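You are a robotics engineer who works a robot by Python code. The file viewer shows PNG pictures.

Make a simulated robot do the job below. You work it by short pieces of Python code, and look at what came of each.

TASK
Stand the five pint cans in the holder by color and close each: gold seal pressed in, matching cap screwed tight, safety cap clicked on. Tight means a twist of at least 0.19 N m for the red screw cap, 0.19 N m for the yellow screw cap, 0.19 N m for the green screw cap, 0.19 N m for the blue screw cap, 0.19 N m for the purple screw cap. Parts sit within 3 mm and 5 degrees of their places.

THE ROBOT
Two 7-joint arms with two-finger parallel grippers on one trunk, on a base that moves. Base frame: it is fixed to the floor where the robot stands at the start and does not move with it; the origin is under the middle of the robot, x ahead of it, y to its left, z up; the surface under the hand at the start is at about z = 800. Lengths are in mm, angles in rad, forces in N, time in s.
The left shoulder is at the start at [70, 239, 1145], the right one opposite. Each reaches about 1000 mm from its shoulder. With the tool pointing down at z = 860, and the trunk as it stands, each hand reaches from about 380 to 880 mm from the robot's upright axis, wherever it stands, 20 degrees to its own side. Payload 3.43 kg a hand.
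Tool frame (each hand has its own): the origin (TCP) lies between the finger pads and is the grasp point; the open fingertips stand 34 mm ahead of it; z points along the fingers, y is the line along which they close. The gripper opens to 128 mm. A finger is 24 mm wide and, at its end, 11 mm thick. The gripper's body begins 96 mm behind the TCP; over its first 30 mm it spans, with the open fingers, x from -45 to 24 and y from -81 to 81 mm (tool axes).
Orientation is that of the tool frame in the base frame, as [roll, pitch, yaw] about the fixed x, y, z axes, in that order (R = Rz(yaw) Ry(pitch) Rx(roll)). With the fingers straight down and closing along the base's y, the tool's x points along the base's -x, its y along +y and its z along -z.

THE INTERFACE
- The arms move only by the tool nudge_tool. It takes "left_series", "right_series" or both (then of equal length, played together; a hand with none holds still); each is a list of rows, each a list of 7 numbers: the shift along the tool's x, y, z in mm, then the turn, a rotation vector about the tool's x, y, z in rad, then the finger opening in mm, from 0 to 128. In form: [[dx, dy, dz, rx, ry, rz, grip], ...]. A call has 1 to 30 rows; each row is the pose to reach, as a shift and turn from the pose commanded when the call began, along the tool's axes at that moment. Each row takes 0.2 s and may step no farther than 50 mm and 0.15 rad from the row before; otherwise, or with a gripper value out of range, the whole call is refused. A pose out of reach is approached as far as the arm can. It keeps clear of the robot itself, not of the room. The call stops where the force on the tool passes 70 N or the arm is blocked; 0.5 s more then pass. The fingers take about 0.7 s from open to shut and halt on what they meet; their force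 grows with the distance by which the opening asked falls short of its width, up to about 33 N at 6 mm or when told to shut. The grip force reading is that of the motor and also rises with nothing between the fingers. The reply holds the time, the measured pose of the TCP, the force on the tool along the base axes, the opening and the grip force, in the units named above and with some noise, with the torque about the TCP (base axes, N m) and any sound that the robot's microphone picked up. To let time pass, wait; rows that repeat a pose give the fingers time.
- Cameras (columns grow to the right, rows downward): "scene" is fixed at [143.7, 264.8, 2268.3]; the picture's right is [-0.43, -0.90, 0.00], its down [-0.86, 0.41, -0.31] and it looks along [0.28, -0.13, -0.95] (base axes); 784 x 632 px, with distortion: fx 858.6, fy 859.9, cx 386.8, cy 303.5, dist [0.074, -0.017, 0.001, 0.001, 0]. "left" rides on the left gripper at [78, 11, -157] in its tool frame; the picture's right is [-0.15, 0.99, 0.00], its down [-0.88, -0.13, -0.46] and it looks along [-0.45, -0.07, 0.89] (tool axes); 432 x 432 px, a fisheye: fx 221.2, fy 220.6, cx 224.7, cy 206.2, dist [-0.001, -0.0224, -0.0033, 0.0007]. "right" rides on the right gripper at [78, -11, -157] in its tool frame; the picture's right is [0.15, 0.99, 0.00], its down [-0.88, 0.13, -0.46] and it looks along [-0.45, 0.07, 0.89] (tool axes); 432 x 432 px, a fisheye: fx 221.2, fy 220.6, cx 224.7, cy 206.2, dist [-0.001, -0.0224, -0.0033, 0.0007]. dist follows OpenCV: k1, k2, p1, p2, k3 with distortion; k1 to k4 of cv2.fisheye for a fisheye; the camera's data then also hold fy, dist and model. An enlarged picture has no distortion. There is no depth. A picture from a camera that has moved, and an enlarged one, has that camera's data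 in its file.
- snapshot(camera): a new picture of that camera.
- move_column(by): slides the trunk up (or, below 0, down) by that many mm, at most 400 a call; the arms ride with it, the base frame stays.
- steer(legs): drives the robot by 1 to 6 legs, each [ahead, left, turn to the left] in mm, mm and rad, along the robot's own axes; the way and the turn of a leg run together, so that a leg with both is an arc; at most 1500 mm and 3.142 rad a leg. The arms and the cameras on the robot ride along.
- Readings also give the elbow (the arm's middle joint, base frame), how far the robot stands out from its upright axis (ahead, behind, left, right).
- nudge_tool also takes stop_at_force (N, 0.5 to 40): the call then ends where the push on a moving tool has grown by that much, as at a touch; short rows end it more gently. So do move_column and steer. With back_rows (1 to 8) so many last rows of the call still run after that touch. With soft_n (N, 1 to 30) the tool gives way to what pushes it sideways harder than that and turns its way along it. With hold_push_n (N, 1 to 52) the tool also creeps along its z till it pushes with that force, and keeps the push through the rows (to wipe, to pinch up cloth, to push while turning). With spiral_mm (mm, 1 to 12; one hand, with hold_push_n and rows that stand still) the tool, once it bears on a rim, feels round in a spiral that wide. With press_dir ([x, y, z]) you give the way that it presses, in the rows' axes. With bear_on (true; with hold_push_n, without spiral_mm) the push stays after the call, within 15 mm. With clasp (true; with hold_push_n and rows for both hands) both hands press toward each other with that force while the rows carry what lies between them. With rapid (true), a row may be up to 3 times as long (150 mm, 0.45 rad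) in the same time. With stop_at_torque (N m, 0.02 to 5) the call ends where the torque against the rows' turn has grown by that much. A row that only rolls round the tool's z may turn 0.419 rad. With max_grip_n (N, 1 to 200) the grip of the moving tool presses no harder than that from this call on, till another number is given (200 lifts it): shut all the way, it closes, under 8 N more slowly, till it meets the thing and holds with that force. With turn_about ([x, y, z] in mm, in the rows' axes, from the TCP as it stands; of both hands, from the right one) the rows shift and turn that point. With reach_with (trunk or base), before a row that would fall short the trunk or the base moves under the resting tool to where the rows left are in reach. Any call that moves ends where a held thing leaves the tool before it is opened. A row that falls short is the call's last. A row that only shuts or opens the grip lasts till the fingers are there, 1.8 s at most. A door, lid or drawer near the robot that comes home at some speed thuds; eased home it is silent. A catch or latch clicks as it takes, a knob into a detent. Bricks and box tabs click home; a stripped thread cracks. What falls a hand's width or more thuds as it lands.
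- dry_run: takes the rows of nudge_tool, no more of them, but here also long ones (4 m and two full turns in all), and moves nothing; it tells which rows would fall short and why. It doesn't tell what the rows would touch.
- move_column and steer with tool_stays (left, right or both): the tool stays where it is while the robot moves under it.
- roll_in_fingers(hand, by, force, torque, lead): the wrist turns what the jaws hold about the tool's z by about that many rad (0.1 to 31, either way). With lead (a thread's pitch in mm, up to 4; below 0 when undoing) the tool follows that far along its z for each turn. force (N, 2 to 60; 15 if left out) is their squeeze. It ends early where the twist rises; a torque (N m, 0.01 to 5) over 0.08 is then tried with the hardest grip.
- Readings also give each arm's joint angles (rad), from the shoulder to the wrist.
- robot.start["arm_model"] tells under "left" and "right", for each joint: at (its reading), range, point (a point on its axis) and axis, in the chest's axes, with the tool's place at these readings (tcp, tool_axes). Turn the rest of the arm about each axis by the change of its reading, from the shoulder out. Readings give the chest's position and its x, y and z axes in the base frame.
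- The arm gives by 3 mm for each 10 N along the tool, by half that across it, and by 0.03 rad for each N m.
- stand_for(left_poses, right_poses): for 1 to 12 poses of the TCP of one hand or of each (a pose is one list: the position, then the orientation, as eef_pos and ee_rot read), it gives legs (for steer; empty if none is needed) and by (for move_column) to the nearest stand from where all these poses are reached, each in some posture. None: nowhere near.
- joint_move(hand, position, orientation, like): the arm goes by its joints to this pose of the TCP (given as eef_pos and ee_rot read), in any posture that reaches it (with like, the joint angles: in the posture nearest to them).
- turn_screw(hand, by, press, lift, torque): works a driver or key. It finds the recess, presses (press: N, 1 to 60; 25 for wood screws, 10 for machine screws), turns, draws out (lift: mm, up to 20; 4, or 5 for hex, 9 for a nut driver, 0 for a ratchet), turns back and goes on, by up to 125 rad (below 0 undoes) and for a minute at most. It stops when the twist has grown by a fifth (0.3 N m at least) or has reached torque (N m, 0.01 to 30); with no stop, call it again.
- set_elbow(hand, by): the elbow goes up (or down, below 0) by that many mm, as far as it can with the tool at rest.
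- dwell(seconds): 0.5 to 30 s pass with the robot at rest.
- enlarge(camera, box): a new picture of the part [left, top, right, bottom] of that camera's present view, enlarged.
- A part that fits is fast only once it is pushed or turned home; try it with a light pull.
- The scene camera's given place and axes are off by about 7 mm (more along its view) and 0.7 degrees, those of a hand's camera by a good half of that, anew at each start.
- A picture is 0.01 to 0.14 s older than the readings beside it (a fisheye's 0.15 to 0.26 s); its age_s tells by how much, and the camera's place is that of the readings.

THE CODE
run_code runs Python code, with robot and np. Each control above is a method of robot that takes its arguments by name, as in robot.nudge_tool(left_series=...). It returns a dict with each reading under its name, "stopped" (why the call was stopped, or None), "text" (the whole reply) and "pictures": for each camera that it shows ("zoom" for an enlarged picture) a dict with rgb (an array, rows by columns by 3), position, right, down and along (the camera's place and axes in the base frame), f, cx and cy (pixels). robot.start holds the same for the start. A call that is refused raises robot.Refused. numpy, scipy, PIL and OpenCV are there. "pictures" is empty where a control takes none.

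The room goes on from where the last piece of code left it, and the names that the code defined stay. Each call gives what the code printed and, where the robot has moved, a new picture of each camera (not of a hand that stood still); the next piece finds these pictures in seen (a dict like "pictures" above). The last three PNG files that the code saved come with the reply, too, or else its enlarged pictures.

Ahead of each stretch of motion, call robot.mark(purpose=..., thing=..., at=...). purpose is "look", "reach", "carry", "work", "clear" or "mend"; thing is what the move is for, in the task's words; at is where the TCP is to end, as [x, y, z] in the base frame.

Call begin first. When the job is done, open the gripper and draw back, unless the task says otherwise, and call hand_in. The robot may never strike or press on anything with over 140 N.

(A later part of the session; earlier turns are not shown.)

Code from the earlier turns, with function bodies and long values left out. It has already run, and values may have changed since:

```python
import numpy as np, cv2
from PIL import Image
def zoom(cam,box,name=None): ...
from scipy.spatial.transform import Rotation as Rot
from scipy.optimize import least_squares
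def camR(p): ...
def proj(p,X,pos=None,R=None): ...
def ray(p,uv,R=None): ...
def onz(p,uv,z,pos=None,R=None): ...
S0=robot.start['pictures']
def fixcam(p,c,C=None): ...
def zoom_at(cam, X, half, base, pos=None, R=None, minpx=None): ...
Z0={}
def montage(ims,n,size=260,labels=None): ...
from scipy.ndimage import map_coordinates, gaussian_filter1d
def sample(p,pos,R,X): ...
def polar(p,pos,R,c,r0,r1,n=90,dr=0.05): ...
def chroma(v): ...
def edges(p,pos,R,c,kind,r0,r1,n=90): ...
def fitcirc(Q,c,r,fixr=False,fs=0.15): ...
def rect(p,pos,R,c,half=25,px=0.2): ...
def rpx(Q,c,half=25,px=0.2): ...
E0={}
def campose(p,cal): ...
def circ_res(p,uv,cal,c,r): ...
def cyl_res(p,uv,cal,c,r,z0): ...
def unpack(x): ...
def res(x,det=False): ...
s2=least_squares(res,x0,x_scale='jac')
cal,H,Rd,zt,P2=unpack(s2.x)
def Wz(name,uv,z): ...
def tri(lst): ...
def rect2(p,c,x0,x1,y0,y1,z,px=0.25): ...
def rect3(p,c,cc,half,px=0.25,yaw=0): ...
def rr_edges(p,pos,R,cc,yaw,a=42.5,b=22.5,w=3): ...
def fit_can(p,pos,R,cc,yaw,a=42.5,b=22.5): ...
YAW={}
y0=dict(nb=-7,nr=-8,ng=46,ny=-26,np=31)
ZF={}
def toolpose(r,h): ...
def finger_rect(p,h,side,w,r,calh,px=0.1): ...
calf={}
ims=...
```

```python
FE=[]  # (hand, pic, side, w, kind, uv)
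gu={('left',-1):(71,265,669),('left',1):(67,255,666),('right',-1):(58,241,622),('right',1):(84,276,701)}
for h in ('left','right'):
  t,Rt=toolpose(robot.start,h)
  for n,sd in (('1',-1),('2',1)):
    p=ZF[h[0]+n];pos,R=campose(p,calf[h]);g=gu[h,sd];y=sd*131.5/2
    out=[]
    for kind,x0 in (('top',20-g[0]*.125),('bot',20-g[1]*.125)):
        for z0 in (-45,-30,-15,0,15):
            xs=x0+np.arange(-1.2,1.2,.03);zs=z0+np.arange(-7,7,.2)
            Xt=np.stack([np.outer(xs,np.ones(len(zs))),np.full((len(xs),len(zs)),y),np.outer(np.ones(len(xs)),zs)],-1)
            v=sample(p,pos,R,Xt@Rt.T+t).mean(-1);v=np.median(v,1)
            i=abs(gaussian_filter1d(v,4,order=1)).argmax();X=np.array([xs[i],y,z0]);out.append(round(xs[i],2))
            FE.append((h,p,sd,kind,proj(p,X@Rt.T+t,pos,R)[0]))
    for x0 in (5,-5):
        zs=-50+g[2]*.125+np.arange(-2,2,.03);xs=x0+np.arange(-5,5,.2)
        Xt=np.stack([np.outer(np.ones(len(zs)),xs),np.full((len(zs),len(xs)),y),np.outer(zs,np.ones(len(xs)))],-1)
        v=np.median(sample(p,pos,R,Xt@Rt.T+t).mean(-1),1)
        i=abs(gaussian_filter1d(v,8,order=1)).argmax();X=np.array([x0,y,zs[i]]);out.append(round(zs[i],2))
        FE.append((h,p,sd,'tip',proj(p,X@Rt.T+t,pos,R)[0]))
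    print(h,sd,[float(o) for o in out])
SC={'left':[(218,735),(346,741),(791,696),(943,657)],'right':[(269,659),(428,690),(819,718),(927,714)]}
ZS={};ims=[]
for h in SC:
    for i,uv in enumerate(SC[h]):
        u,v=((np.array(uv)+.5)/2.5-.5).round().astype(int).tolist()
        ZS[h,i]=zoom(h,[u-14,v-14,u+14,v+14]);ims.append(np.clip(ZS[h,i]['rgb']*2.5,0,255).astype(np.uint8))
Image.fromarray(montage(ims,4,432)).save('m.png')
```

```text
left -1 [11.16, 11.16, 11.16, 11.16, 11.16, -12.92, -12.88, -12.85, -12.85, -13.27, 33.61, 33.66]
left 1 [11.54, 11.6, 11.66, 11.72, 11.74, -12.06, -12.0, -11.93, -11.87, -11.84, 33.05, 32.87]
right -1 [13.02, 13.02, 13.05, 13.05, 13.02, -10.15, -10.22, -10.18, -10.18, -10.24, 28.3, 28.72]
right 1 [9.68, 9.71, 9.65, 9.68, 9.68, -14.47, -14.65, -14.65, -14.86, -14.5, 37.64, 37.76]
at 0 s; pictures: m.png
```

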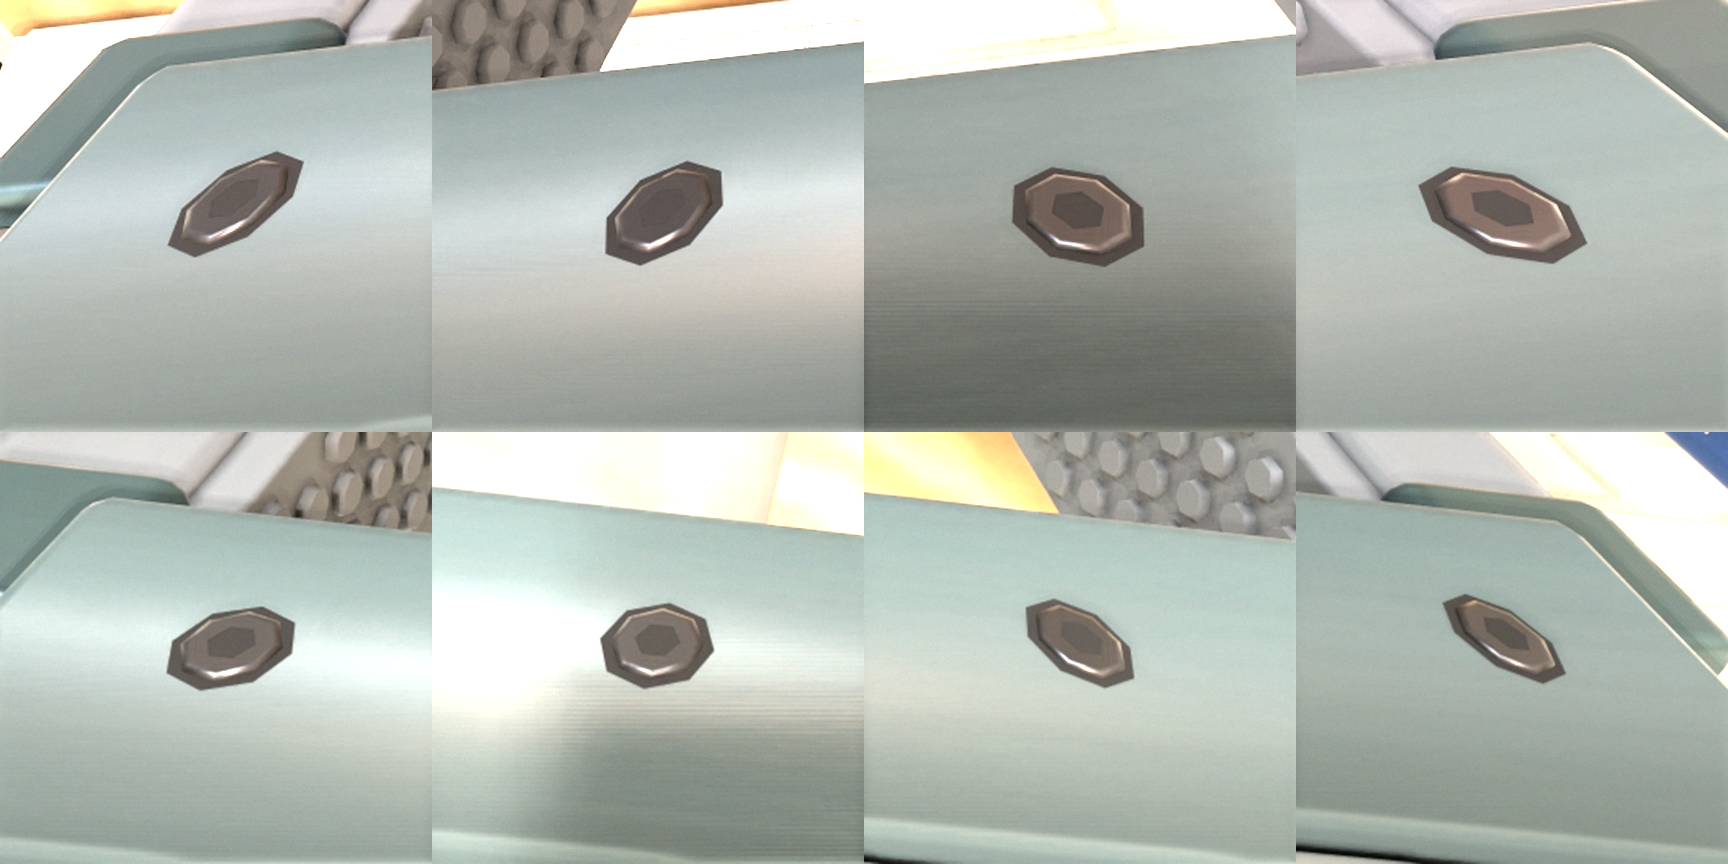

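```python
SCu={('left',0):(236,203.2),('left',1):(232.2,213),('left',2):(214.7,216),('left',3):(206.7,214.5),('right',0):(231.7,215.5),('right',1):(225,212.5),('right',2):(216.2,210.7),('right',3):(208.5,206.2)}
TP0={h:toolpose(robot.start,h) for h in ('left','right')}
def hand_res(cal,g,det=False):
    r=[]
    hh,wp,zp,sx,sz,y1,y2=g
    for h,p,sd,kind,uv in FE:
        t,Rt=TP0[h];pos,R=campose(p,cal[h]);d=ray(p,uv,R)[0]@Rt;o=(pos-t)@Rt
        X=o+d*(sd*hh-o[1])/d[1]
        r.append({'top':(X[0]-wp)/.25,'bot':(X[0]+wp)/.4,'tip':(X[2]-zp)/.8}[kind])
    for (h,i),uv in SCu.items():
        t,Rt=TP0[h];p=ZS[h,i];X=np.array([sx,[-y2,-y1,y1,y2][i],sz])
        r+=list((proj(p,Rt@X+t,*campose(p,cal[h]))[0]-uv)/2.5)
    r+=[(hh-64.7)/.7,(wp-12)/.3,(zp-34)/.7]
    if det: print(np.round(r,1))
    return r
def res(x,det=False):
    cal,H,Rd,zt,P=unpack(x);r=[]
    for (c,k),uv in E0.items():
        uv=uv[::2]
        e=cyl_res(Z0[c,k],uv,cal[c],P[k],Rd['c'],zt) if k[0]=='c' else circ_res(Z0[c,k],uv,cal[c],P[k],Rd[k[0]])
        if det: print(c,k,np.median(abs(e)).round(2),end='; ')
        e=e/(1.5 if k[0]=='c' else 0.5)
        r+=list(np.sign(e)*np.sqrt(np.log1p((e*2)**2))/2)
    r+=list(x[0:3]/np.array([7,7,12]))+list(x[3:6]/0.012)+list(x[6:9]/5)+list(x[9:12]/0.007)+list(x[12:15]/5)+list(x[15:18]/0.007)
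    r+=hand_res(cal,x[-7:],det)
    return np.array(r)
x0=np.r_[s2.x,65,12,34,20,-75,35,60];x0[6:12]=calf['left'];x0[12:18]=calf['right']
s3=least_squares(res,x0,x_scale='jac');cal3,H3,Rd3,zt3,P3=unpack(s3.x)
res(s3.x,True);print()
print(s3.cost,cal3,H3,Rd3,zt3,s3.x[-7:])
cov=np.linalg.inv(s3.jac.T@s3.jac);print(np.sqrt(np.diag(cov))[:31].round(4))
for k in P3: print(k,P3[k].round(1))
for h in ('left','right'):
    t,Rt=TP0[h];pos,R=campose(S0[h],cal3[h]);print(h,(Rt.T@(pos-t)).round(2),(R@Rt).round(4))
```

```text
scene w1 0.03; scene w2 0.05; scene w3 0.02; scene w4 0.04; scene w5 0.04; scene cy 0.1; scene cr 0.08; scene cb 0.06; scene cp 0.09; scene cg 0.09; scene s1 0.04; scene s2 0.06; scene s3 0.03; scene s4 0.03; scene s5 0.12; scene nb 0.04; scene nr 0.02; scene ng 0.08; scene ny 0.05; scene np 0.03; left s5 0.1; left s2 0.04; left w5 0.04; left cp 0.16; left cg 0.12; left cr 0.2; left w3 0.03; left cy 0.29; left w4 0.05; left w2 0.03; left ny 0.06; left np 0.07; left nb 0.04; right s4 0.09; right s3 0.08; right w5 0.03; right cg 0.16; right cp 0.13; right s2 0.06; right cb 0.08; right s1 0.06; right w3 0.03; right cr 0.11; right ng 0.08; right np 0.1; [-0.1 -0.1 -0.1 -0.   0.  -0.3 -0.1 -0.   0.  -1.  -0.5 -0.5 -0.2 -0.2
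 -0.1 -0.  -0.1  0.4  0.4  0.4  0.4  0.4  0.4  0.3 -0.2 -0.1  0.2  0.3
  0.3 -0.1 -0.2  0.   0.1  0.   0.3  0.7 -0.1  0.1 -0.1  0.   0.1  0.3
 -0.1 -0.1 -0.6  0.3 -0.5 -0.3 -0.1 -0.9  0.3 -0.9  0.4  0.4 -0.2  0.8
 -0.1 -0.1  0.1  0.1  0.1  0.2  0.3  0.3  0.2 -0.7 -0.2]

39.66296944937974 {'scene': array([-2.57534855e+00,  5.64304230e+00,  1.24702732e+01,  4.40002507e-03,
        7.61832762e-03,  3.89413518e-03]), 'left': array([-4.87592213e+00,  3.36392074e-01,  7.83279285e+00, -3.65285800e-03,
       -1.23146060e-03, -2.91409919e-03]), 'right': array([-8.29542688e+00, -1.55819059e+00, -4.21875792e+00,  2.37974402e-03,
       -1.29137889e-03,  6.85869895e-04])} {'w': np.float64(819.9707777198832), 'c': np.float64(814.8575359506748), 's': np.float64(806.9523838235283), 'n': np.float64(952.6059544893013)} {'w': np.float64(13.454444876054174), 'c': np.float64(18.4035627831086), 's': np.float64(15.500412806974808), 'n': np.float64(12.224642301647588)} 801.8294646257267 [  64.86888379   11.79466127   33.87182261   23.61345878 -106.14509694
   29.1064699    53.0388486 ]
[1.0467e+00 1.1683e+00 2.1688e+00 9.0000e-04 8.0000e-04 6.0000e-04
 9.0700e-02 3.6950e-01 1.7024e+00 7.0000e-04 5.0000e-04 5.0000e-04
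 1.2510e-01 3.7540e-01 1.7539e+00 8.0000e-04 5.0000e-04 5.0000e-04
 1.5297e+00 1.5658e+00 1.5226e+00 1.5472e+00 2.4700e-02 1.0170e-01
 2.6300e-02 2.6900e-02 1.5734e+00 6.9560e-01 3.0120e-01 6.6710e-01
 2.3200e-01]
w1 [920.3 323.6 820. ]
w2 [811.3 329.7 820. ]
w3 [587.3 225.8 820. ]
w4 [607.9  44.7 820. ]
w5 [361.8 -32.7 820. ]
cy [661.3 236.6 814.9]
cr [564.2 322.8 814.9]
cb [702.8  17.1 814.9]
cp [410.9  77.9 814.9]
cg [ 407.8 -102.   814.9]
s1 [690.7  71.7 807. ]
s2 [409.  166.2 807. ]
s3 [284.5  14.3 807. ]
s4 [287.9 -39.1 807. ]
s5 [278.1 267.9 807. ]
nb [649.9 326.9 952.6]
nr [630.2 133.  952.6]
ng [ 656.4 -109.5  952.6]
ny [366.5 269.1 952.6]
np [326.3 122.6 952.6]
left [  75.8     7.55 -151.39] [[-0.1458  0.9893 -0.0034]
 [-0.8824 -0.1316 -0.4517]
 [-0.4474 -0.0629  0.8922]]
right [  78.98  -19.25 -157.89] [[ 1.471e-01  9.892e-01  4.000e-04]
 [-8.790e-01  1.309e-01 -4.585e-01]
 [-4.535e-01  6.720e-02  8.887e-01]]
at 0 s; pictures: none, as the robot has not moved
```

```python
cal_old=cal;cal=cal3;P=P3;HS=dict(H3);RD=dict(Rd3)
YAW={k:float(np.median(v)) for k,v in YAW.items()}
# can side faces, rectified
def face(p,c,k,side,z0=790,z1=960,px=.2):
    y=YAW[k];ex=np.array([np.cos(y),np.sin(y),0]);ey=np.array([-np.sin(y),np.cos(y),0])
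    ss=np.arange(-30,30,px);zs=np.arange(z1,z0,-px)
    X=np.r_[P[k][:2],0]+side*23*ey+ss[None,:,None]*ex+zs[:,None,None]*np.array([0,0,1.])
    im=sample(p,*campose(p,cal[c]),X).astype(np.uint8).copy()
    for z in range(z0,z1,5):
        v=int(round((z1-z)/px));cv2.line(im,(0,v),(12,v),(0,255,255),1);cv2.putText(im,'%d'%z,(14,v+4),0,.35,(0,255,255),1)
    return im
def zat(c,X,half): return zoom_at(c,np.array(X,float),half,S0[c],*campose(S0[c],cal[c]))
ims=[]
for c,k,sd in (('left','np',1),('right','np',-1),('right','nb',-1),('left','ng',1),('scene','ng',1)):
    y=YAW[k];X=np.r_[P[k][:2],810]+sd*23*np.array([-np.sin(y),np.cos(y),0])
    ims.append(face(zat(c,X,40),c,k,sd,790,830,.2))
Image.fromarray(np.hstack(ims)).save('m.png')
def Rdown(psi): return Rot.from_euler('xyz',[np.pi,0,np.pi+psi]).as_matrix()
def rows_from(t,Rt,poses):
    return [list(Rt.T@(np.array(p,float)-t))+list(Rot.from_matrix(Rt.T@R).as_rotvec())+[g] for p,R,g in poses]
def dry(h,lst,r=None):
    t,Rt=toolpose(r or robot.start,h)
    rows=rows_from(t,Rt,[(p,Rdown(np.radians(a)),100) for p,a in lst])
    return robot.dry_run(**{h+'_series':[[float(v) for v in q] for q in rows]})['text']
print(dry('right',[((656,-110,1010),46),((656,-110,915),46),((490,-176,990),90),((490,-176,925),90)]))
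print(dry('right',[((630,133,1010),-8),((630,133,915),-8),((490,-72,990),-90),((490,-72,925),-90),((490,-72,1010),-90),((656,-110,1010),-134),((656,-110,915),-134),((490,-176,990),-90),((490,-176,925),-90),((490,-176,1010),-90),((326,122,1010),-149),((326,122,915),-149)]))
print(dry('left',[((650,327,1010),-8),((650,327,915),-8),((490,135,990),-90),((490,135,925),-90),((490,135,1010),-90),((366,269,1010),-26),((366,269,915),-26),((490,240,990),-90),((490,240,925),-90),((490,240,1010),-90),((326,122,1010),-149),((326,122,915),-149)]))
```

```text
right hand would fall short: row 3, 4 (row 3: joint 7 at its end (1 is at the shoulder); short by 113.0 mm and 0.454 rad; another posture of the arm reaches the last pose; with reach_with the robot looks for a place from which the rows are in reach)
every row is in reach
left hand would fall short: row 4, 7, 11, 12 (row 4: joint 1, 2 at its end (1 is at the shoulder); short by 12.0 mm and 0.0 rad; the last pose is in reach with the trunk moved by -150.0 mm; with reach_with the robot looks for a place from which the rows are in reach)
at 0 s; pictures: scene, m.png
```

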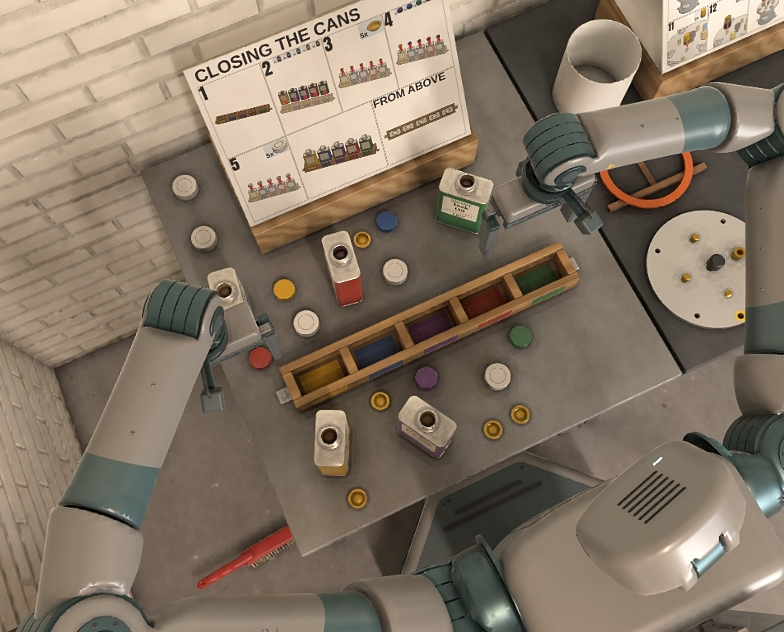

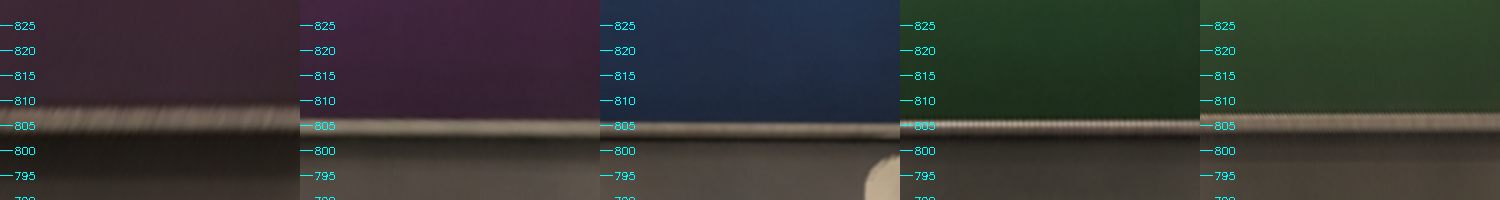

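```python
AM=robot.start['arm_model']
def fk(h,q,full=False):
    m=AM[h];R=np.eye(3);t=np.zeros(3);pts=[];axs=[]
    for i in range(7):
        a=np.array(m['axis'][i]);a=a/np.linalg.norm(a);p=np.array(m['point'][i])
        pts.append(R@p+t);axs.append(R@a)
        Ri=Rot.from_rotvec(a*(q[i]-m['at'][i])).as_matrix()
        t=R@(p-Ri@p)+t;R=R@Ri
    T=R@np.array(m['tcp'])+t;RT=R@np.array(m['tool_axes']).T
    return (T,RT,np.array(pts),np.array(axs)) if full else (T,RT)
def ik(h,p,R,q0,chest=np.array([3.6,.8,1145.1]),w=0.02):
    rg=np.array(AM[h]['range']);p=np.array(p,float)-chest
    def f(q):
        T,RT=fk(h,q);m=np.minimum(q-rg[:,0],rg[:,1]-q)
        return np.r_[(T-p)/10,Rot.from_matrix(RT@R.T).as_rotvec()*30,w*(q-q0),0.3*np.maximum(0,.35-m)]
    s=least_squares(f,np.clip(q0,rg[:,0]+1e-3,rg[:,1]-1e-3),bounds=(rg[:,0],rg[:,1]));q=s.x
    T,RT,pts,_=fk(h,q,True)
    return q,np.linalg.norm(T-p),np.minimum(q-rg[:,0],rg[:,1]-q),pts[3]+chest
QL=np.array(robot.start['left_joint angles']);QR=np.array(robot.start['right_joint angles'])
for dz in (0,-100,-180):
  print('trunk',dz)
  for h,q0,lst in (('left',QL,[((650,327,915),-8),((490,135,925),-90),((366,269,915),-26),((490,240,1010),-90),((278,268,837),0),((409,166,837),0),((490,135,1000),0),((661,237,837),0),((564,323,837),0),((490,-72,1000),0),((811,330,840),0),((920,324,840),0)]),
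                 ('right',QR,[((630,133,915),-8),((490,-72,925),-90),((656,-110,1020),-134),((490,-176,1020),-90),((326,122,915),-149),((490,32,1000),-90),((691,72,837),0),((284,14,837),0),((288,-39,837),0),((408,-102,837),0),((490,-176,1030),0),((703,17,837),0),((490,135,1000),0)])):
    q=q0
    for p,a in lst:
        q,e,m,el=ik(h,p,Rdown(np.radians(a)),q,np.array([3.6,.8,1145.1+dz]));print(h[0],p,a,q.round(2),'err %.1f'%e,'marg %.2f j%d'%(m.min(),m.argmin()+1),el.round(0))
```

```text
(650, 327, 915) -8 [-1.06  2.49  0.7   1.59  2.03 -1.07  0.49] err 0.0 marg 0.08 j2 [ 389.  483. 1299.]
l (490, 135, 925) -90 [-1.15  2.57  1.08  2.14  1.75 -1.17 -0.12] err 4.4 marg 0.00 j1 [ 418.  448. 1286.]
l (366, 269, 915) -26 [-0.88  2.25  0.71  2.51  1.63 -1.07  0.96] err 8.0 marg 0.00 j4 [ 305.  559. 1311.]
l (490, 240, 1010) -90 [-0.88  2.36  0.95  2.14  1.94 -1.26 -0.43] err 0.0 marg 0.21 j2 [ 329.  522. 1339.]
l (278, 268, 837) 0 [-1.15  2.24  0.65  2.51  1.41 -1.01  1.5 ] err 55.4 marg 0.00 j4 [ 337.  562. 1238.]
l (409, 166, 837) 0 [-1.15  2.57  0.8   2.39  1.42 -0.93  1.72] err 10.4 marg 0.00 j1 [ 418.  453. 1278.]
l (490, 135, 1000) 0 [-1.04  2.57  1.15  2.11  1.91 -1.26  1.38] err 0.0 marg 0.00 j2 [ 399.  448. 1327.]
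l (661, 237, 837) 0 [-1.15  2.57  0.72  1.68  1.91 -0.89  0.84] err 32.6 marg 0.00 j1 [ 418.  455. 1276.]
l (564, 323, 837) 0 [-1.06  2.43  0.56  1.89  1.81 -0.86  0.89] err 0.0 marg 0.09 j1 [ 376.  505. 1287.]
l (490, -72, 1000) 0 [-1.15  2.57  1.35  2.16  1.85 -1.1   1.53] err 122.4 marg 0.00 j1 [ 416.  446. 1294.]
l (811, 330, 840) 0 [-1.15  2.57  0.61  1.33  2.15 -0.85  0.42] err 84.8 marg 0.00 j1 [ 418.  457. 1273.]
l (920, 324, 840) 0 [-1.15  2.57  0.62  1.26  2.16 -0.78  0.37] err 156.7 marg 0.00 j1 [ 418.  457. 1273.]
r (630, 133, 915) -8 [ 1.57 -0.07 -1.56  1.19 -1.58  1.58 -1.75] err 0.0 marg 0.33 j2 [ 495. -177. 1146.]
r (490, -72, 925) -90 [ 1.6   0.48 -1.56  2.07 -1.54  1.58  0.02] err 0.0 marg 0.43 j6 [ 464. -409. 1158.]
r (656, -110, 1020) -134 [ 1.76  0.43 -1.58  1.49 -1.4   1.66  0.26] err 0.0 marg 0.35 j6 [ 466. -387. 1221.]
r (490, -176, 1020) -90 [ 1.78  0.73 -1.51  2.12 -1.33  1.66 -0.17] err 0.0 marg 0.35 j6 [ 403. -501. 1219.]
r (326, 122, 915) -149 [ 1.61 -0.08 -1.59  2.1  -1.55  1.54  1.64] err 0.0 marg 0.32 j2 [ 493. -172. 1162.]
r (490, 32, 1000) -90 [ 1.69  0.23 -1.47  1.88 -1.41  1.66  0.1 ] err 0.0 marg 0.35 j6 [ 490. -304. 1202.]
r (691, 72, 837) 0 [ 1.49 -0.01 -1.65  1.03 -1.6   1.46 -2.09] err 0.0 marg 0.39 j2 [ 496. -202. 1110.]
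r (284, 14, 837) 0 [ 1.37  0.11 -1.68  2.43 -1.79  1.64 -0.82] err 0.0 marg 0.09 j4 [ 490. -254. 1058.]
r (288, -39, 837) 0 [ 1.98 -0.   -2.22  2.51 -1.85  0.86 -0.67] err 3.6 marg 0.00 j4 [ 471. -213. 1297.]
r (408, -102, 837) 0 [ 1.9   0.39 -2.22  2.33 -1.69  0.99 -1.27] err 0.0 marg 0.19 j4 [ 459. -378. 1261.]
r (490, -176, 1030) 0 [ 2.17  0.68 -1.99  2.11 -1.18  1.33 -1.86] err 0.0 marg 0.41 j4 [ 368. -484. 1334.]
r (703, 17, 837) 0 [ 1.67  0.05 -2.02  1.1  -1.26  1.23 -2.17] err 0.0 marg 0.45 j2 [ 498. -231. 1177.]
r (490, 135, 1000) 0 [ 2.03 -0.05 -1.87  1.65 -1.11  1.25 -1.59] err 0.0 marg 0.35 j2 [ 455. -188. 1329.]
trunk -100
l (650, 327, 915) -8 [-0.96  2.45  0.83  1.55  2.06 -1.3   0.48] err 0.0 marg 0.11 j2 [ 365.  493. 1227.]
l (490, 135, 925) -90 [-0.99  2.57  1.16  2.09  1.97 -1.29 -0.22] err 0.0 marg 0.00 j2 [ 390.  448. 1243.]
l (366, 269, 915) -26 [-0.74  2.16  0.97  2.5   1.93 -1.31  0.88] err 0.0 marg 0.01 j4 [ 258.  581. 1226.]
l (490, 240, 1010) -90 [-0.84  2.33  1.17  2.03  2.08 -1.51 -0.47] err 0.0 marg 0.23 j2 [ 313.  528. 1250.]
l (278, 268, 837) 0 [-1.14  2.07  1.17  2.51  1.84 -1.41  1.36] err 62.2 marg 0.00 j4 [ 284.  602. 1131.]
l (409, 166, 837) 0 [-0.99  2.53  0.95  2.4   1.73 -1.06  1.6 ] err 0.0 marg 0.04 j2 [ 385.  463. 1232.]
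l (490, 135, 1000) 0 [-0.9   2.56  1.24  2.    2.11 -1.41  1.29] err 0.0 marg 0.01 j2 [ 369.  449. 1272.]
l (661, 237, 837) 0 [-1.15  2.57  0.95  1.57  1.95 -1.2   0.82] err 1.8 marg 0.00 j1 [ 418.  450. 1182.]
l (564, 323, 837) 0 [-0.92  2.36  0.69  1.91  1.91 -1.09  0.84] err 0.0 marg 0.21 j2 [ 337.  528. 1218.]
l (490, -72, 1000) 0 [-1.15  2.57  1.56  2.09  1.96 -1.29  1.52] err 116.4 marg 0.00 j2 [ 414.  445. 1200.]
l (811, 330, 840) 0 [-1.15  2.57  0.8   1.19  2.11 -1.12  0.39] err 55.7 marg 0.00 j1 [ 418.  453. 1178.]
l (920, 324, 840) 0 [-1.15  2.57  0.8   1.14  2.11 -0.99  0.35] err 126.7 marg 0.00 j1 [ 418.  453. 1178.]
r (630, 133, 915) -8 [ 1.73 -0.08 -1.54  1.14 -1.43  1.66 -1.77] err 0.0 marg 0.32 j2 [ 488. -172. 1117.]
r (490, -72, 925) -90 [ 1.93  0.47 -1.68  2.03 -1.26  1.48 -0.05] err 0.0 marg 0.49 j4 [ 442. -406. 1181.]
r (656, -110, 1020) -134 [ 2.01  0.38 -1.74  1.37 -1.17  1.66  0.17] err 0.0 marg 0.35 j6 [ 443. -369. 1215.]
r (490, -176, 1020) -90 [ 2.07  0.7  -1.63  2.   -1.11  1.66 -0.26] err 0.0 marg 0.35 j6 [ 375. -491. 1212.]
r (326, 122, 915) -149 [ 2.09 -0.07 -1.68  2.06 -1.16  1.22  1.49] err 0.0 marg 0.34 j2 [ 440. -179. 1254.]
r (490, 32, 1000) -90 [ 1.97  0.23 -1.54  1.79 -1.16  1.6   0.  ] err 0.0 marg 0.40 j6 [ 460. -304. 1212.]
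r (691, 72, 837) 0 [ 1.67 -0.01 -1.68  1.05 -1.43  1.52 -2.09] err 0.0 marg 0.39 j2 [ 496. -204. 1085.]
r (284, 14, 837) 0 [ 1.75  0.1  -1.62  2.45 -1.47  1.41 -0.8 ] err 0.0 marg 0.07 j4 [ 492. -248. 1123.]
r (288, -39, 837) 0 [ 1.54  0.22 -1.44  2.51 -1.46  1.66 -0.85] err 8.2 marg 0.00 j4 [ 494. -303. 1040.]
r (408, -102, 837) 0 [ 1.55  0.55 -1.46  2.35 -1.51  1.66 -1.34] err 0.0 marg 0.17 j4 [ 452. -436. 1042.]
r (490, -176, 1030) 0 [ 2.1   0.7  -1.63  1.99 -1.09  1.66 -1.84] err 0.0 marg 0.34 j6 [ 372. -490. 1220.]
r (703, 17, 837) 0 [ 1.72  0.09 -1.8   1.12 -1.34  1.45 -2.14] err 0.0 marg 0.49 j2 [ 495. -248. 1105.]
r (490, 135, 1000) 0 [ 2.04 -0.01 -1.63  1.56 -1.09  1.52 -1.6 ] err 0.0 marg 0.39 j2 [ 451. -201. 1240.]
trunk -180
l (650, 327, 915) -8 [-0.92  2.45  0.96  1.46  2.07 -1.49  0.46] err 0.0 marg 0.12 j2 [ 355.  493. 1163.]
l (490, 135, 925) -90 [-0.9   2.56  1.25  2.    2.11 -1.43 -0.29] err 0.0 marg 0.01 j2 [ 368.  449. 1193.]
l (366, 269, 915) -26 [-0.58  2.17  1.03  2.39  2.16 -1.43  0.78] err 0.0 marg 0.12 j4 [ 229.  577. 1179.]
l (490, 240, 1010) -90 [-0.8   2.36  1.31  1.89  2.17 -1.69 -0.5 ] err 0.0 marg 0.21 j2 [ 309.  519. 1187.]
l (278, 268, 837) 0 [-1.07  2.05  1.47  2.51  2.1  -1.59  1.41] err 51.0 marg 0.00 j4 [ 268.  605. 1073.]
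l (409, 166, 837) 0 [-0.9   2.47  1.12  2.35  1.95 -1.23  1.49] err 0.0 marg 0.10 j2 [ 354.  484. 1175.]
l (490, 135, 1000) 0 [-0.87  2.57  1.38  1.88  2.19 -1.6   1.25] err 0.0 marg 0.00 j2 [ 360.  446. 1207.]
l (661, 237, 837) 0 [-1.06  2.57  1.01  1.53  2.02 -1.35  0.78] err 0.0 marg 0.00 j2 [ 405.  449. 1134.]
l (564, 323, 837) 0 [-0.86  2.31  0.84  1.87  1.98 -1.3   0.81] err 0.0 marg 0.25 j2 [ 316.  539. 1150.]
l (490, -72, 1000) 0 [-1.01  2.57  1.57  2.01  2.11 -1.33  1.46] err 120.5 marg 0.00 j2 [ 387.  445. 1169.]
l (811, 330, 840) 0 [-1.15  2.57  0.99  1.09  2.03 -1.33  0.38] err 45.8 marg 0.00 j1 [ 418.  450. 1103.]
l (920, 324, 840) 0 [-1.15  2.57  0.96  1.05  2.04 -1.17  0.34] err 114.9 marg 0.00 j1 [ 418.  450. 1102.]
r (630, 133, 915) -8 [ 1.92 -0.11 -1.63  1.04 -1.22  1.66 -1.85] err 0.0 marg 0.29 j2 [ 467. -160. 1108.]
r (490, -72, 925) -90 [ 2.29  0.42 -1.95  1.94 -0.96  1.33 -0.26] err 0.0 marg 0.58 j4 [ 380. -386. 1224.]
r (656, -110, 1020) -134 [ 2.27  0.27 -2.07  1.22 -0.85  1.59 -0.03] err 0.0 marg 0.41 j6 [ 399. -328. 1226.]
r (490, -176, 1020) -90 [ 2.39  0.64 -1.88  1.86 -0.9   1.6  -0.44] err 0.0 marg 0.40 j6 [ 324. -469. 1225.]
r (326, 122, 915) -149 [ 2.5  -0.06 -1.84  1.98 -0.71  1.03  1.12] err 0.0 marg 0.34 j2 [ 331. -181. 1302.]
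r (490, 32, 1000) -90 [ 2.27  0.2  -1.75  1.66 -0.89  1.51 -0.2 ] err 0.0 marg 0.50 j6 [ 399. -294. 1236.]
r (691, 72, 837) 0 [ 1.85 -0.03 -1.81  1.   -1.2   1.52 -2.15] err 0.0 marg 0.37 j2 [ 482. -194. 1077.]
r (284, 14, 837) 0 [ 2.15  0.13 -1.67  2.4  -1.16  1.15 -0.99] err 0.0 marg 0.11 j4 [ 430. -264. 1199.]
r (288, -39, 837) 0 [ 2.15  0.27 -1.69  2.5  -1.17  1.17 -1.03] err 0.0 marg 0.01 j4 [ 424. -324. 1193.]
r (408, -102, 837) 0 [ 2.07  0.54 -1.8   2.3  -1.22  1.33 -1.47] err 0.0 marg 0.21 j4 [ 409. -433. 1144.]
r (490, -176, 1030) 0 [ 2.35  0.64 -1.8   1.84 -0.91  1.66 -1.99] err 0.0 marg 0.35 j6 [ 331. -470. 1216.]
r (703, 17, 837) 0 [ 1.91  0.06 -1.93  1.08 -1.11  1.46 -2.21] err 0.0 marg 0.46 j2 [ 478. -235. 1097.]
r (490, 135, 1000) 0 [ 2.26 -0.04 -1.74  1.42 -0.86  1.51 -1.76] err 0.0 marg 0.36 j2 [ 402. -191. 1234.]
at 0 s; pictures: none, as the robot has not moved
```

```python
def W(c,uv,z,p=None):
    p=p or S0[c];return onz(p,uv,z,*campose(p,cal[c])).round(0)
f=lambda u,v:((u+.5)/2.5-.5,(v+.5)/2.5-.5)
print('floor-wall left',W('left',f(781,420),0),W('left',f(752,80),0),W('left',f(740,20),0),'back',W('left',f(650,490),0))
print('scene corner',W('scene',(54,370),0),W('scene',(100,352),0),W('scene',(75,420),0))
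print('table corners',W('scene',(143,174),802),W('scene',(303,556),802),W('scene',(683,372),802),W('scene',(488,32),802))
print('sign base',W('scene',(262,254),802),W('scene',(474,164),802))
for z in (850,900,950,1000,1050,1100):
    print(z,W('scene',(184,70),z),W('scene',(251,227),z),W('scene',(470,134),z))
print(tri([(S0['scene'],'scene',(251,227)),(S0['left'],'left',f(492,683))]))
zz=zoom('left',[280,0,432,120],'a1.png')
zz2=zoom('scene',[230,110,500,270],'a2.png')
zz3=zoom('scene',[540,120,640,250],'a3.png')
# joint interpolation for left posture change
qt,e,m,el=ik('left',(650,327,1060),Rdown(np.radians(-7.5)),np.array([1.9,.4,-1.7,1.6,1.84,-1.5,1.0]));print(qt.round(3),e,m.round(2),el)
for u in np.linspace(0,1,11):
    T,RT,pts,_=fk('left',QL+(qt-QL)*u,True);print((T+[3.6,.8,1145]).round(0),RT[:,2].round(2),(pts[3]+[3.6,.8,1145]).round(0))
```

```text
floor-wall left [858. 859.   0.] [ -8. 873.   0.] [-190.  880.    0.] back [1005.  505.    0.]
scene corner [1004.  862.    0.] [999. 736.   0.] [852. 854.   0.]
table corners [983. 385. 802.] [234. 385. 802.] [ 237. -325.  802.] [ 983. -332.  802.]
sign base [744. 246. 802.] [ 741. -180.  802.]
850 [1123.  238.  850.] [779. 245. 850.] [ 778. -186.  850.]
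900 [1088.  239.  900.] [756. 246. 900.] [ 756. -170.  900.]
950 [1053.  240.  950.] [734. 247. 950.] [ 733. -154.  950.]
1000 [1018.  241. 1000.] [ 711.  248. 1000.] [ 710. -138. 1000.]
1050 [ 983.  242. 1050.] [ 689.  248. 1050.] [ 688. -121. 1050.]
1100 [ 949.  243. 1100.] [ 666.  249. 1100.] [ 665. -105. 1100.]
(array([757.5, 247.1, 899.9]), [np.float64(1.52), np.float64(1.52)])
[ 1.94   0.786 -1.768  1.506  1.827 -1.657  0.574] 6.799071495753133e-05 [1.03 1.19 0.8  1.01 1.03 0.35 2.43] [ 374.70900439  519.95282545 1258.73321207]
[ 480.  359. 1128.] [ 0.01  0.   -1.  ] [ 202.  547. 1415.]
[ 464.  448. 1138.] [ 0.08 -0.06 -0.99] [ 133.  592. 1383.]
[ 445.  513. 1120.] [ 0.14 -0.15 -0.98] [  84.  628. 1328.]
[ 436.  548. 1082.] [ 0.17 -0.26 -0.95] [  64.  653. 1263.]
[ 446.  551. 1035.] [ 0.17 -0.37 -0.91] [  73.  666. 1197.]
[473. 527. 995.] [ 0.13 -0.46 -0.88] [ 110.  667. 1144.]
[511. 484. 970.] [ 0.07 -0.5  -0.86] [ 166.  657. 1112.]
[552. 431. 964.] [ 0.   -0.48 -0.88] [ 232.  635. 1109.]
[590. 382. 978.] [-0.05 -0.39 -0.92] [ 296.  605. 1135.]
[ 623.  345. 1009.] [-0.05 -0.22 -0.97] [ 346.  566. 1187.]
[ 650.  327. 1060.] [ 0. -0. -1.] [ 375.  520. 1259.]
at 0 s; pictures: a1.png, a2.png, a3.png
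```

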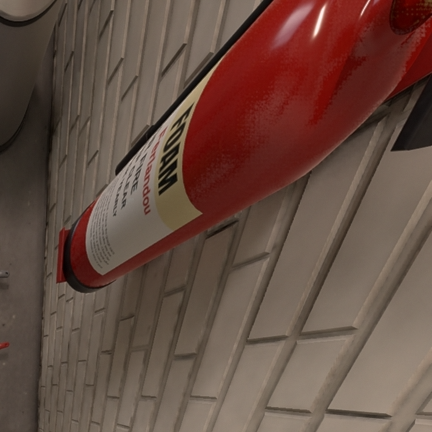

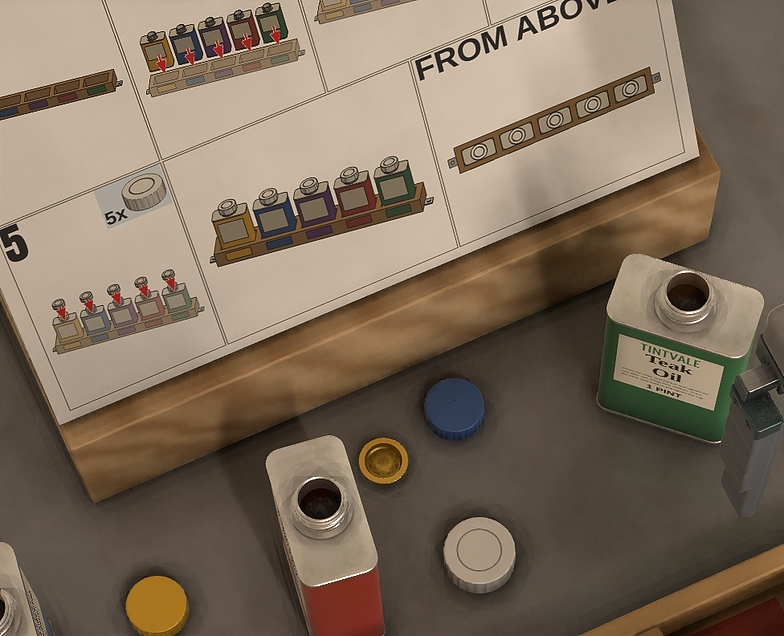

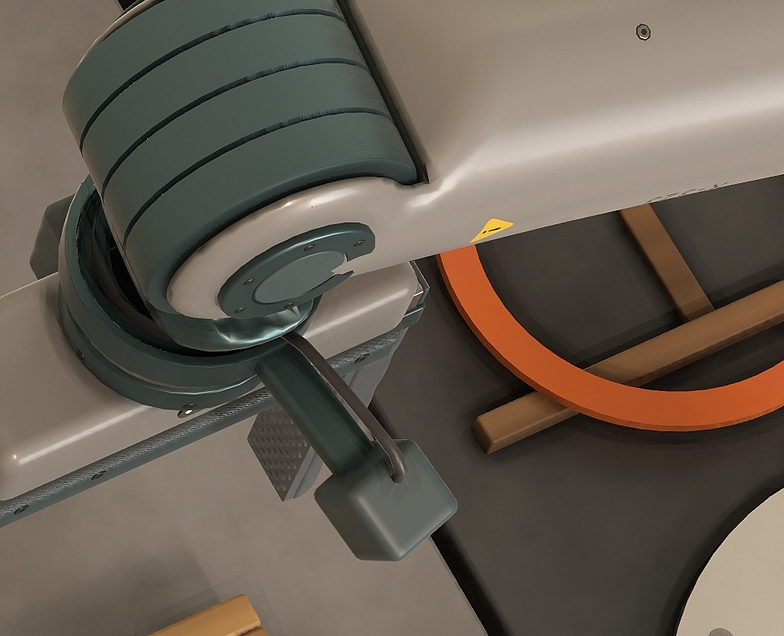

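```python
def ony(p,c,uv,y):
    pos,R=campose(p,cal[c]);d=ray(p,uv,R)[0];return (pos+d*(y-pos[1])/d[1]).round(0)
print(ony(zz,'left',(60,255),865),ony(zz,'left',(95,255),790),ony(zz,'left',(400,40),790))
zl=zoom('left',[300,0,432,216],'a1.png')
zr=zoom('right',[390,80,432,140],'a2.png')
p=ZF['lb']
for uv in [(272,110),(290,100),(350,55),(400,15),(425,5)]:
    print(uv,ony(p,'left',uv,790),ony(p,'left',uv,865))
def wallview(p,c,y):
    xs=np.arange(-300,800,2.);zs=np.arange(1500,0,-2.)
    X=np.stack([np.outer(np.ones(len(zs)),xs),np.full((len(zs),len(xs)),y),np.outer(zs,np.ones(len(xs)))],-1)
    pos,R=campose(p,cal[c]);im=sample(p,pos,R,X).astype(np.uint8).copy();im[((X-pos)@R[2])<1]=0
    for z in range(100,1500,100): cv2.putText(im,'%d'%z,(2,int((1500-z)/2)),0,.4,(0,255,255),1)
    for x in range(-200,800,100): cv2.putText(im,'|%d'%x,(int((x+300)/2),745),0,.4,(0,255,255),1)
    return im
Image.fromarray(np.hstack([wallview(zl,'left',790),wallview(ZF['lb'],'left',790),wallview(ZF['rb'],'right',790)])).save('m.png')
```

```text
[ 82. 865. 140.] [199. 790. 505.] [214. 790. 929.]
(272, 110) [138. 790. 351.] [ 91. 865. 187.]
(290, 100) [169. 790. 542.] [127. 865. 413.]
(350, 55) [186. 790. 808.] [147. 865. 726.]
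(400, 15) [187. 790. 897.] [149. 865. 830.]
(425, 5) [203. 790. 932.] [167. 865. 871.]
at 0 s; pictures: a1.png, a2.png, m.png
```

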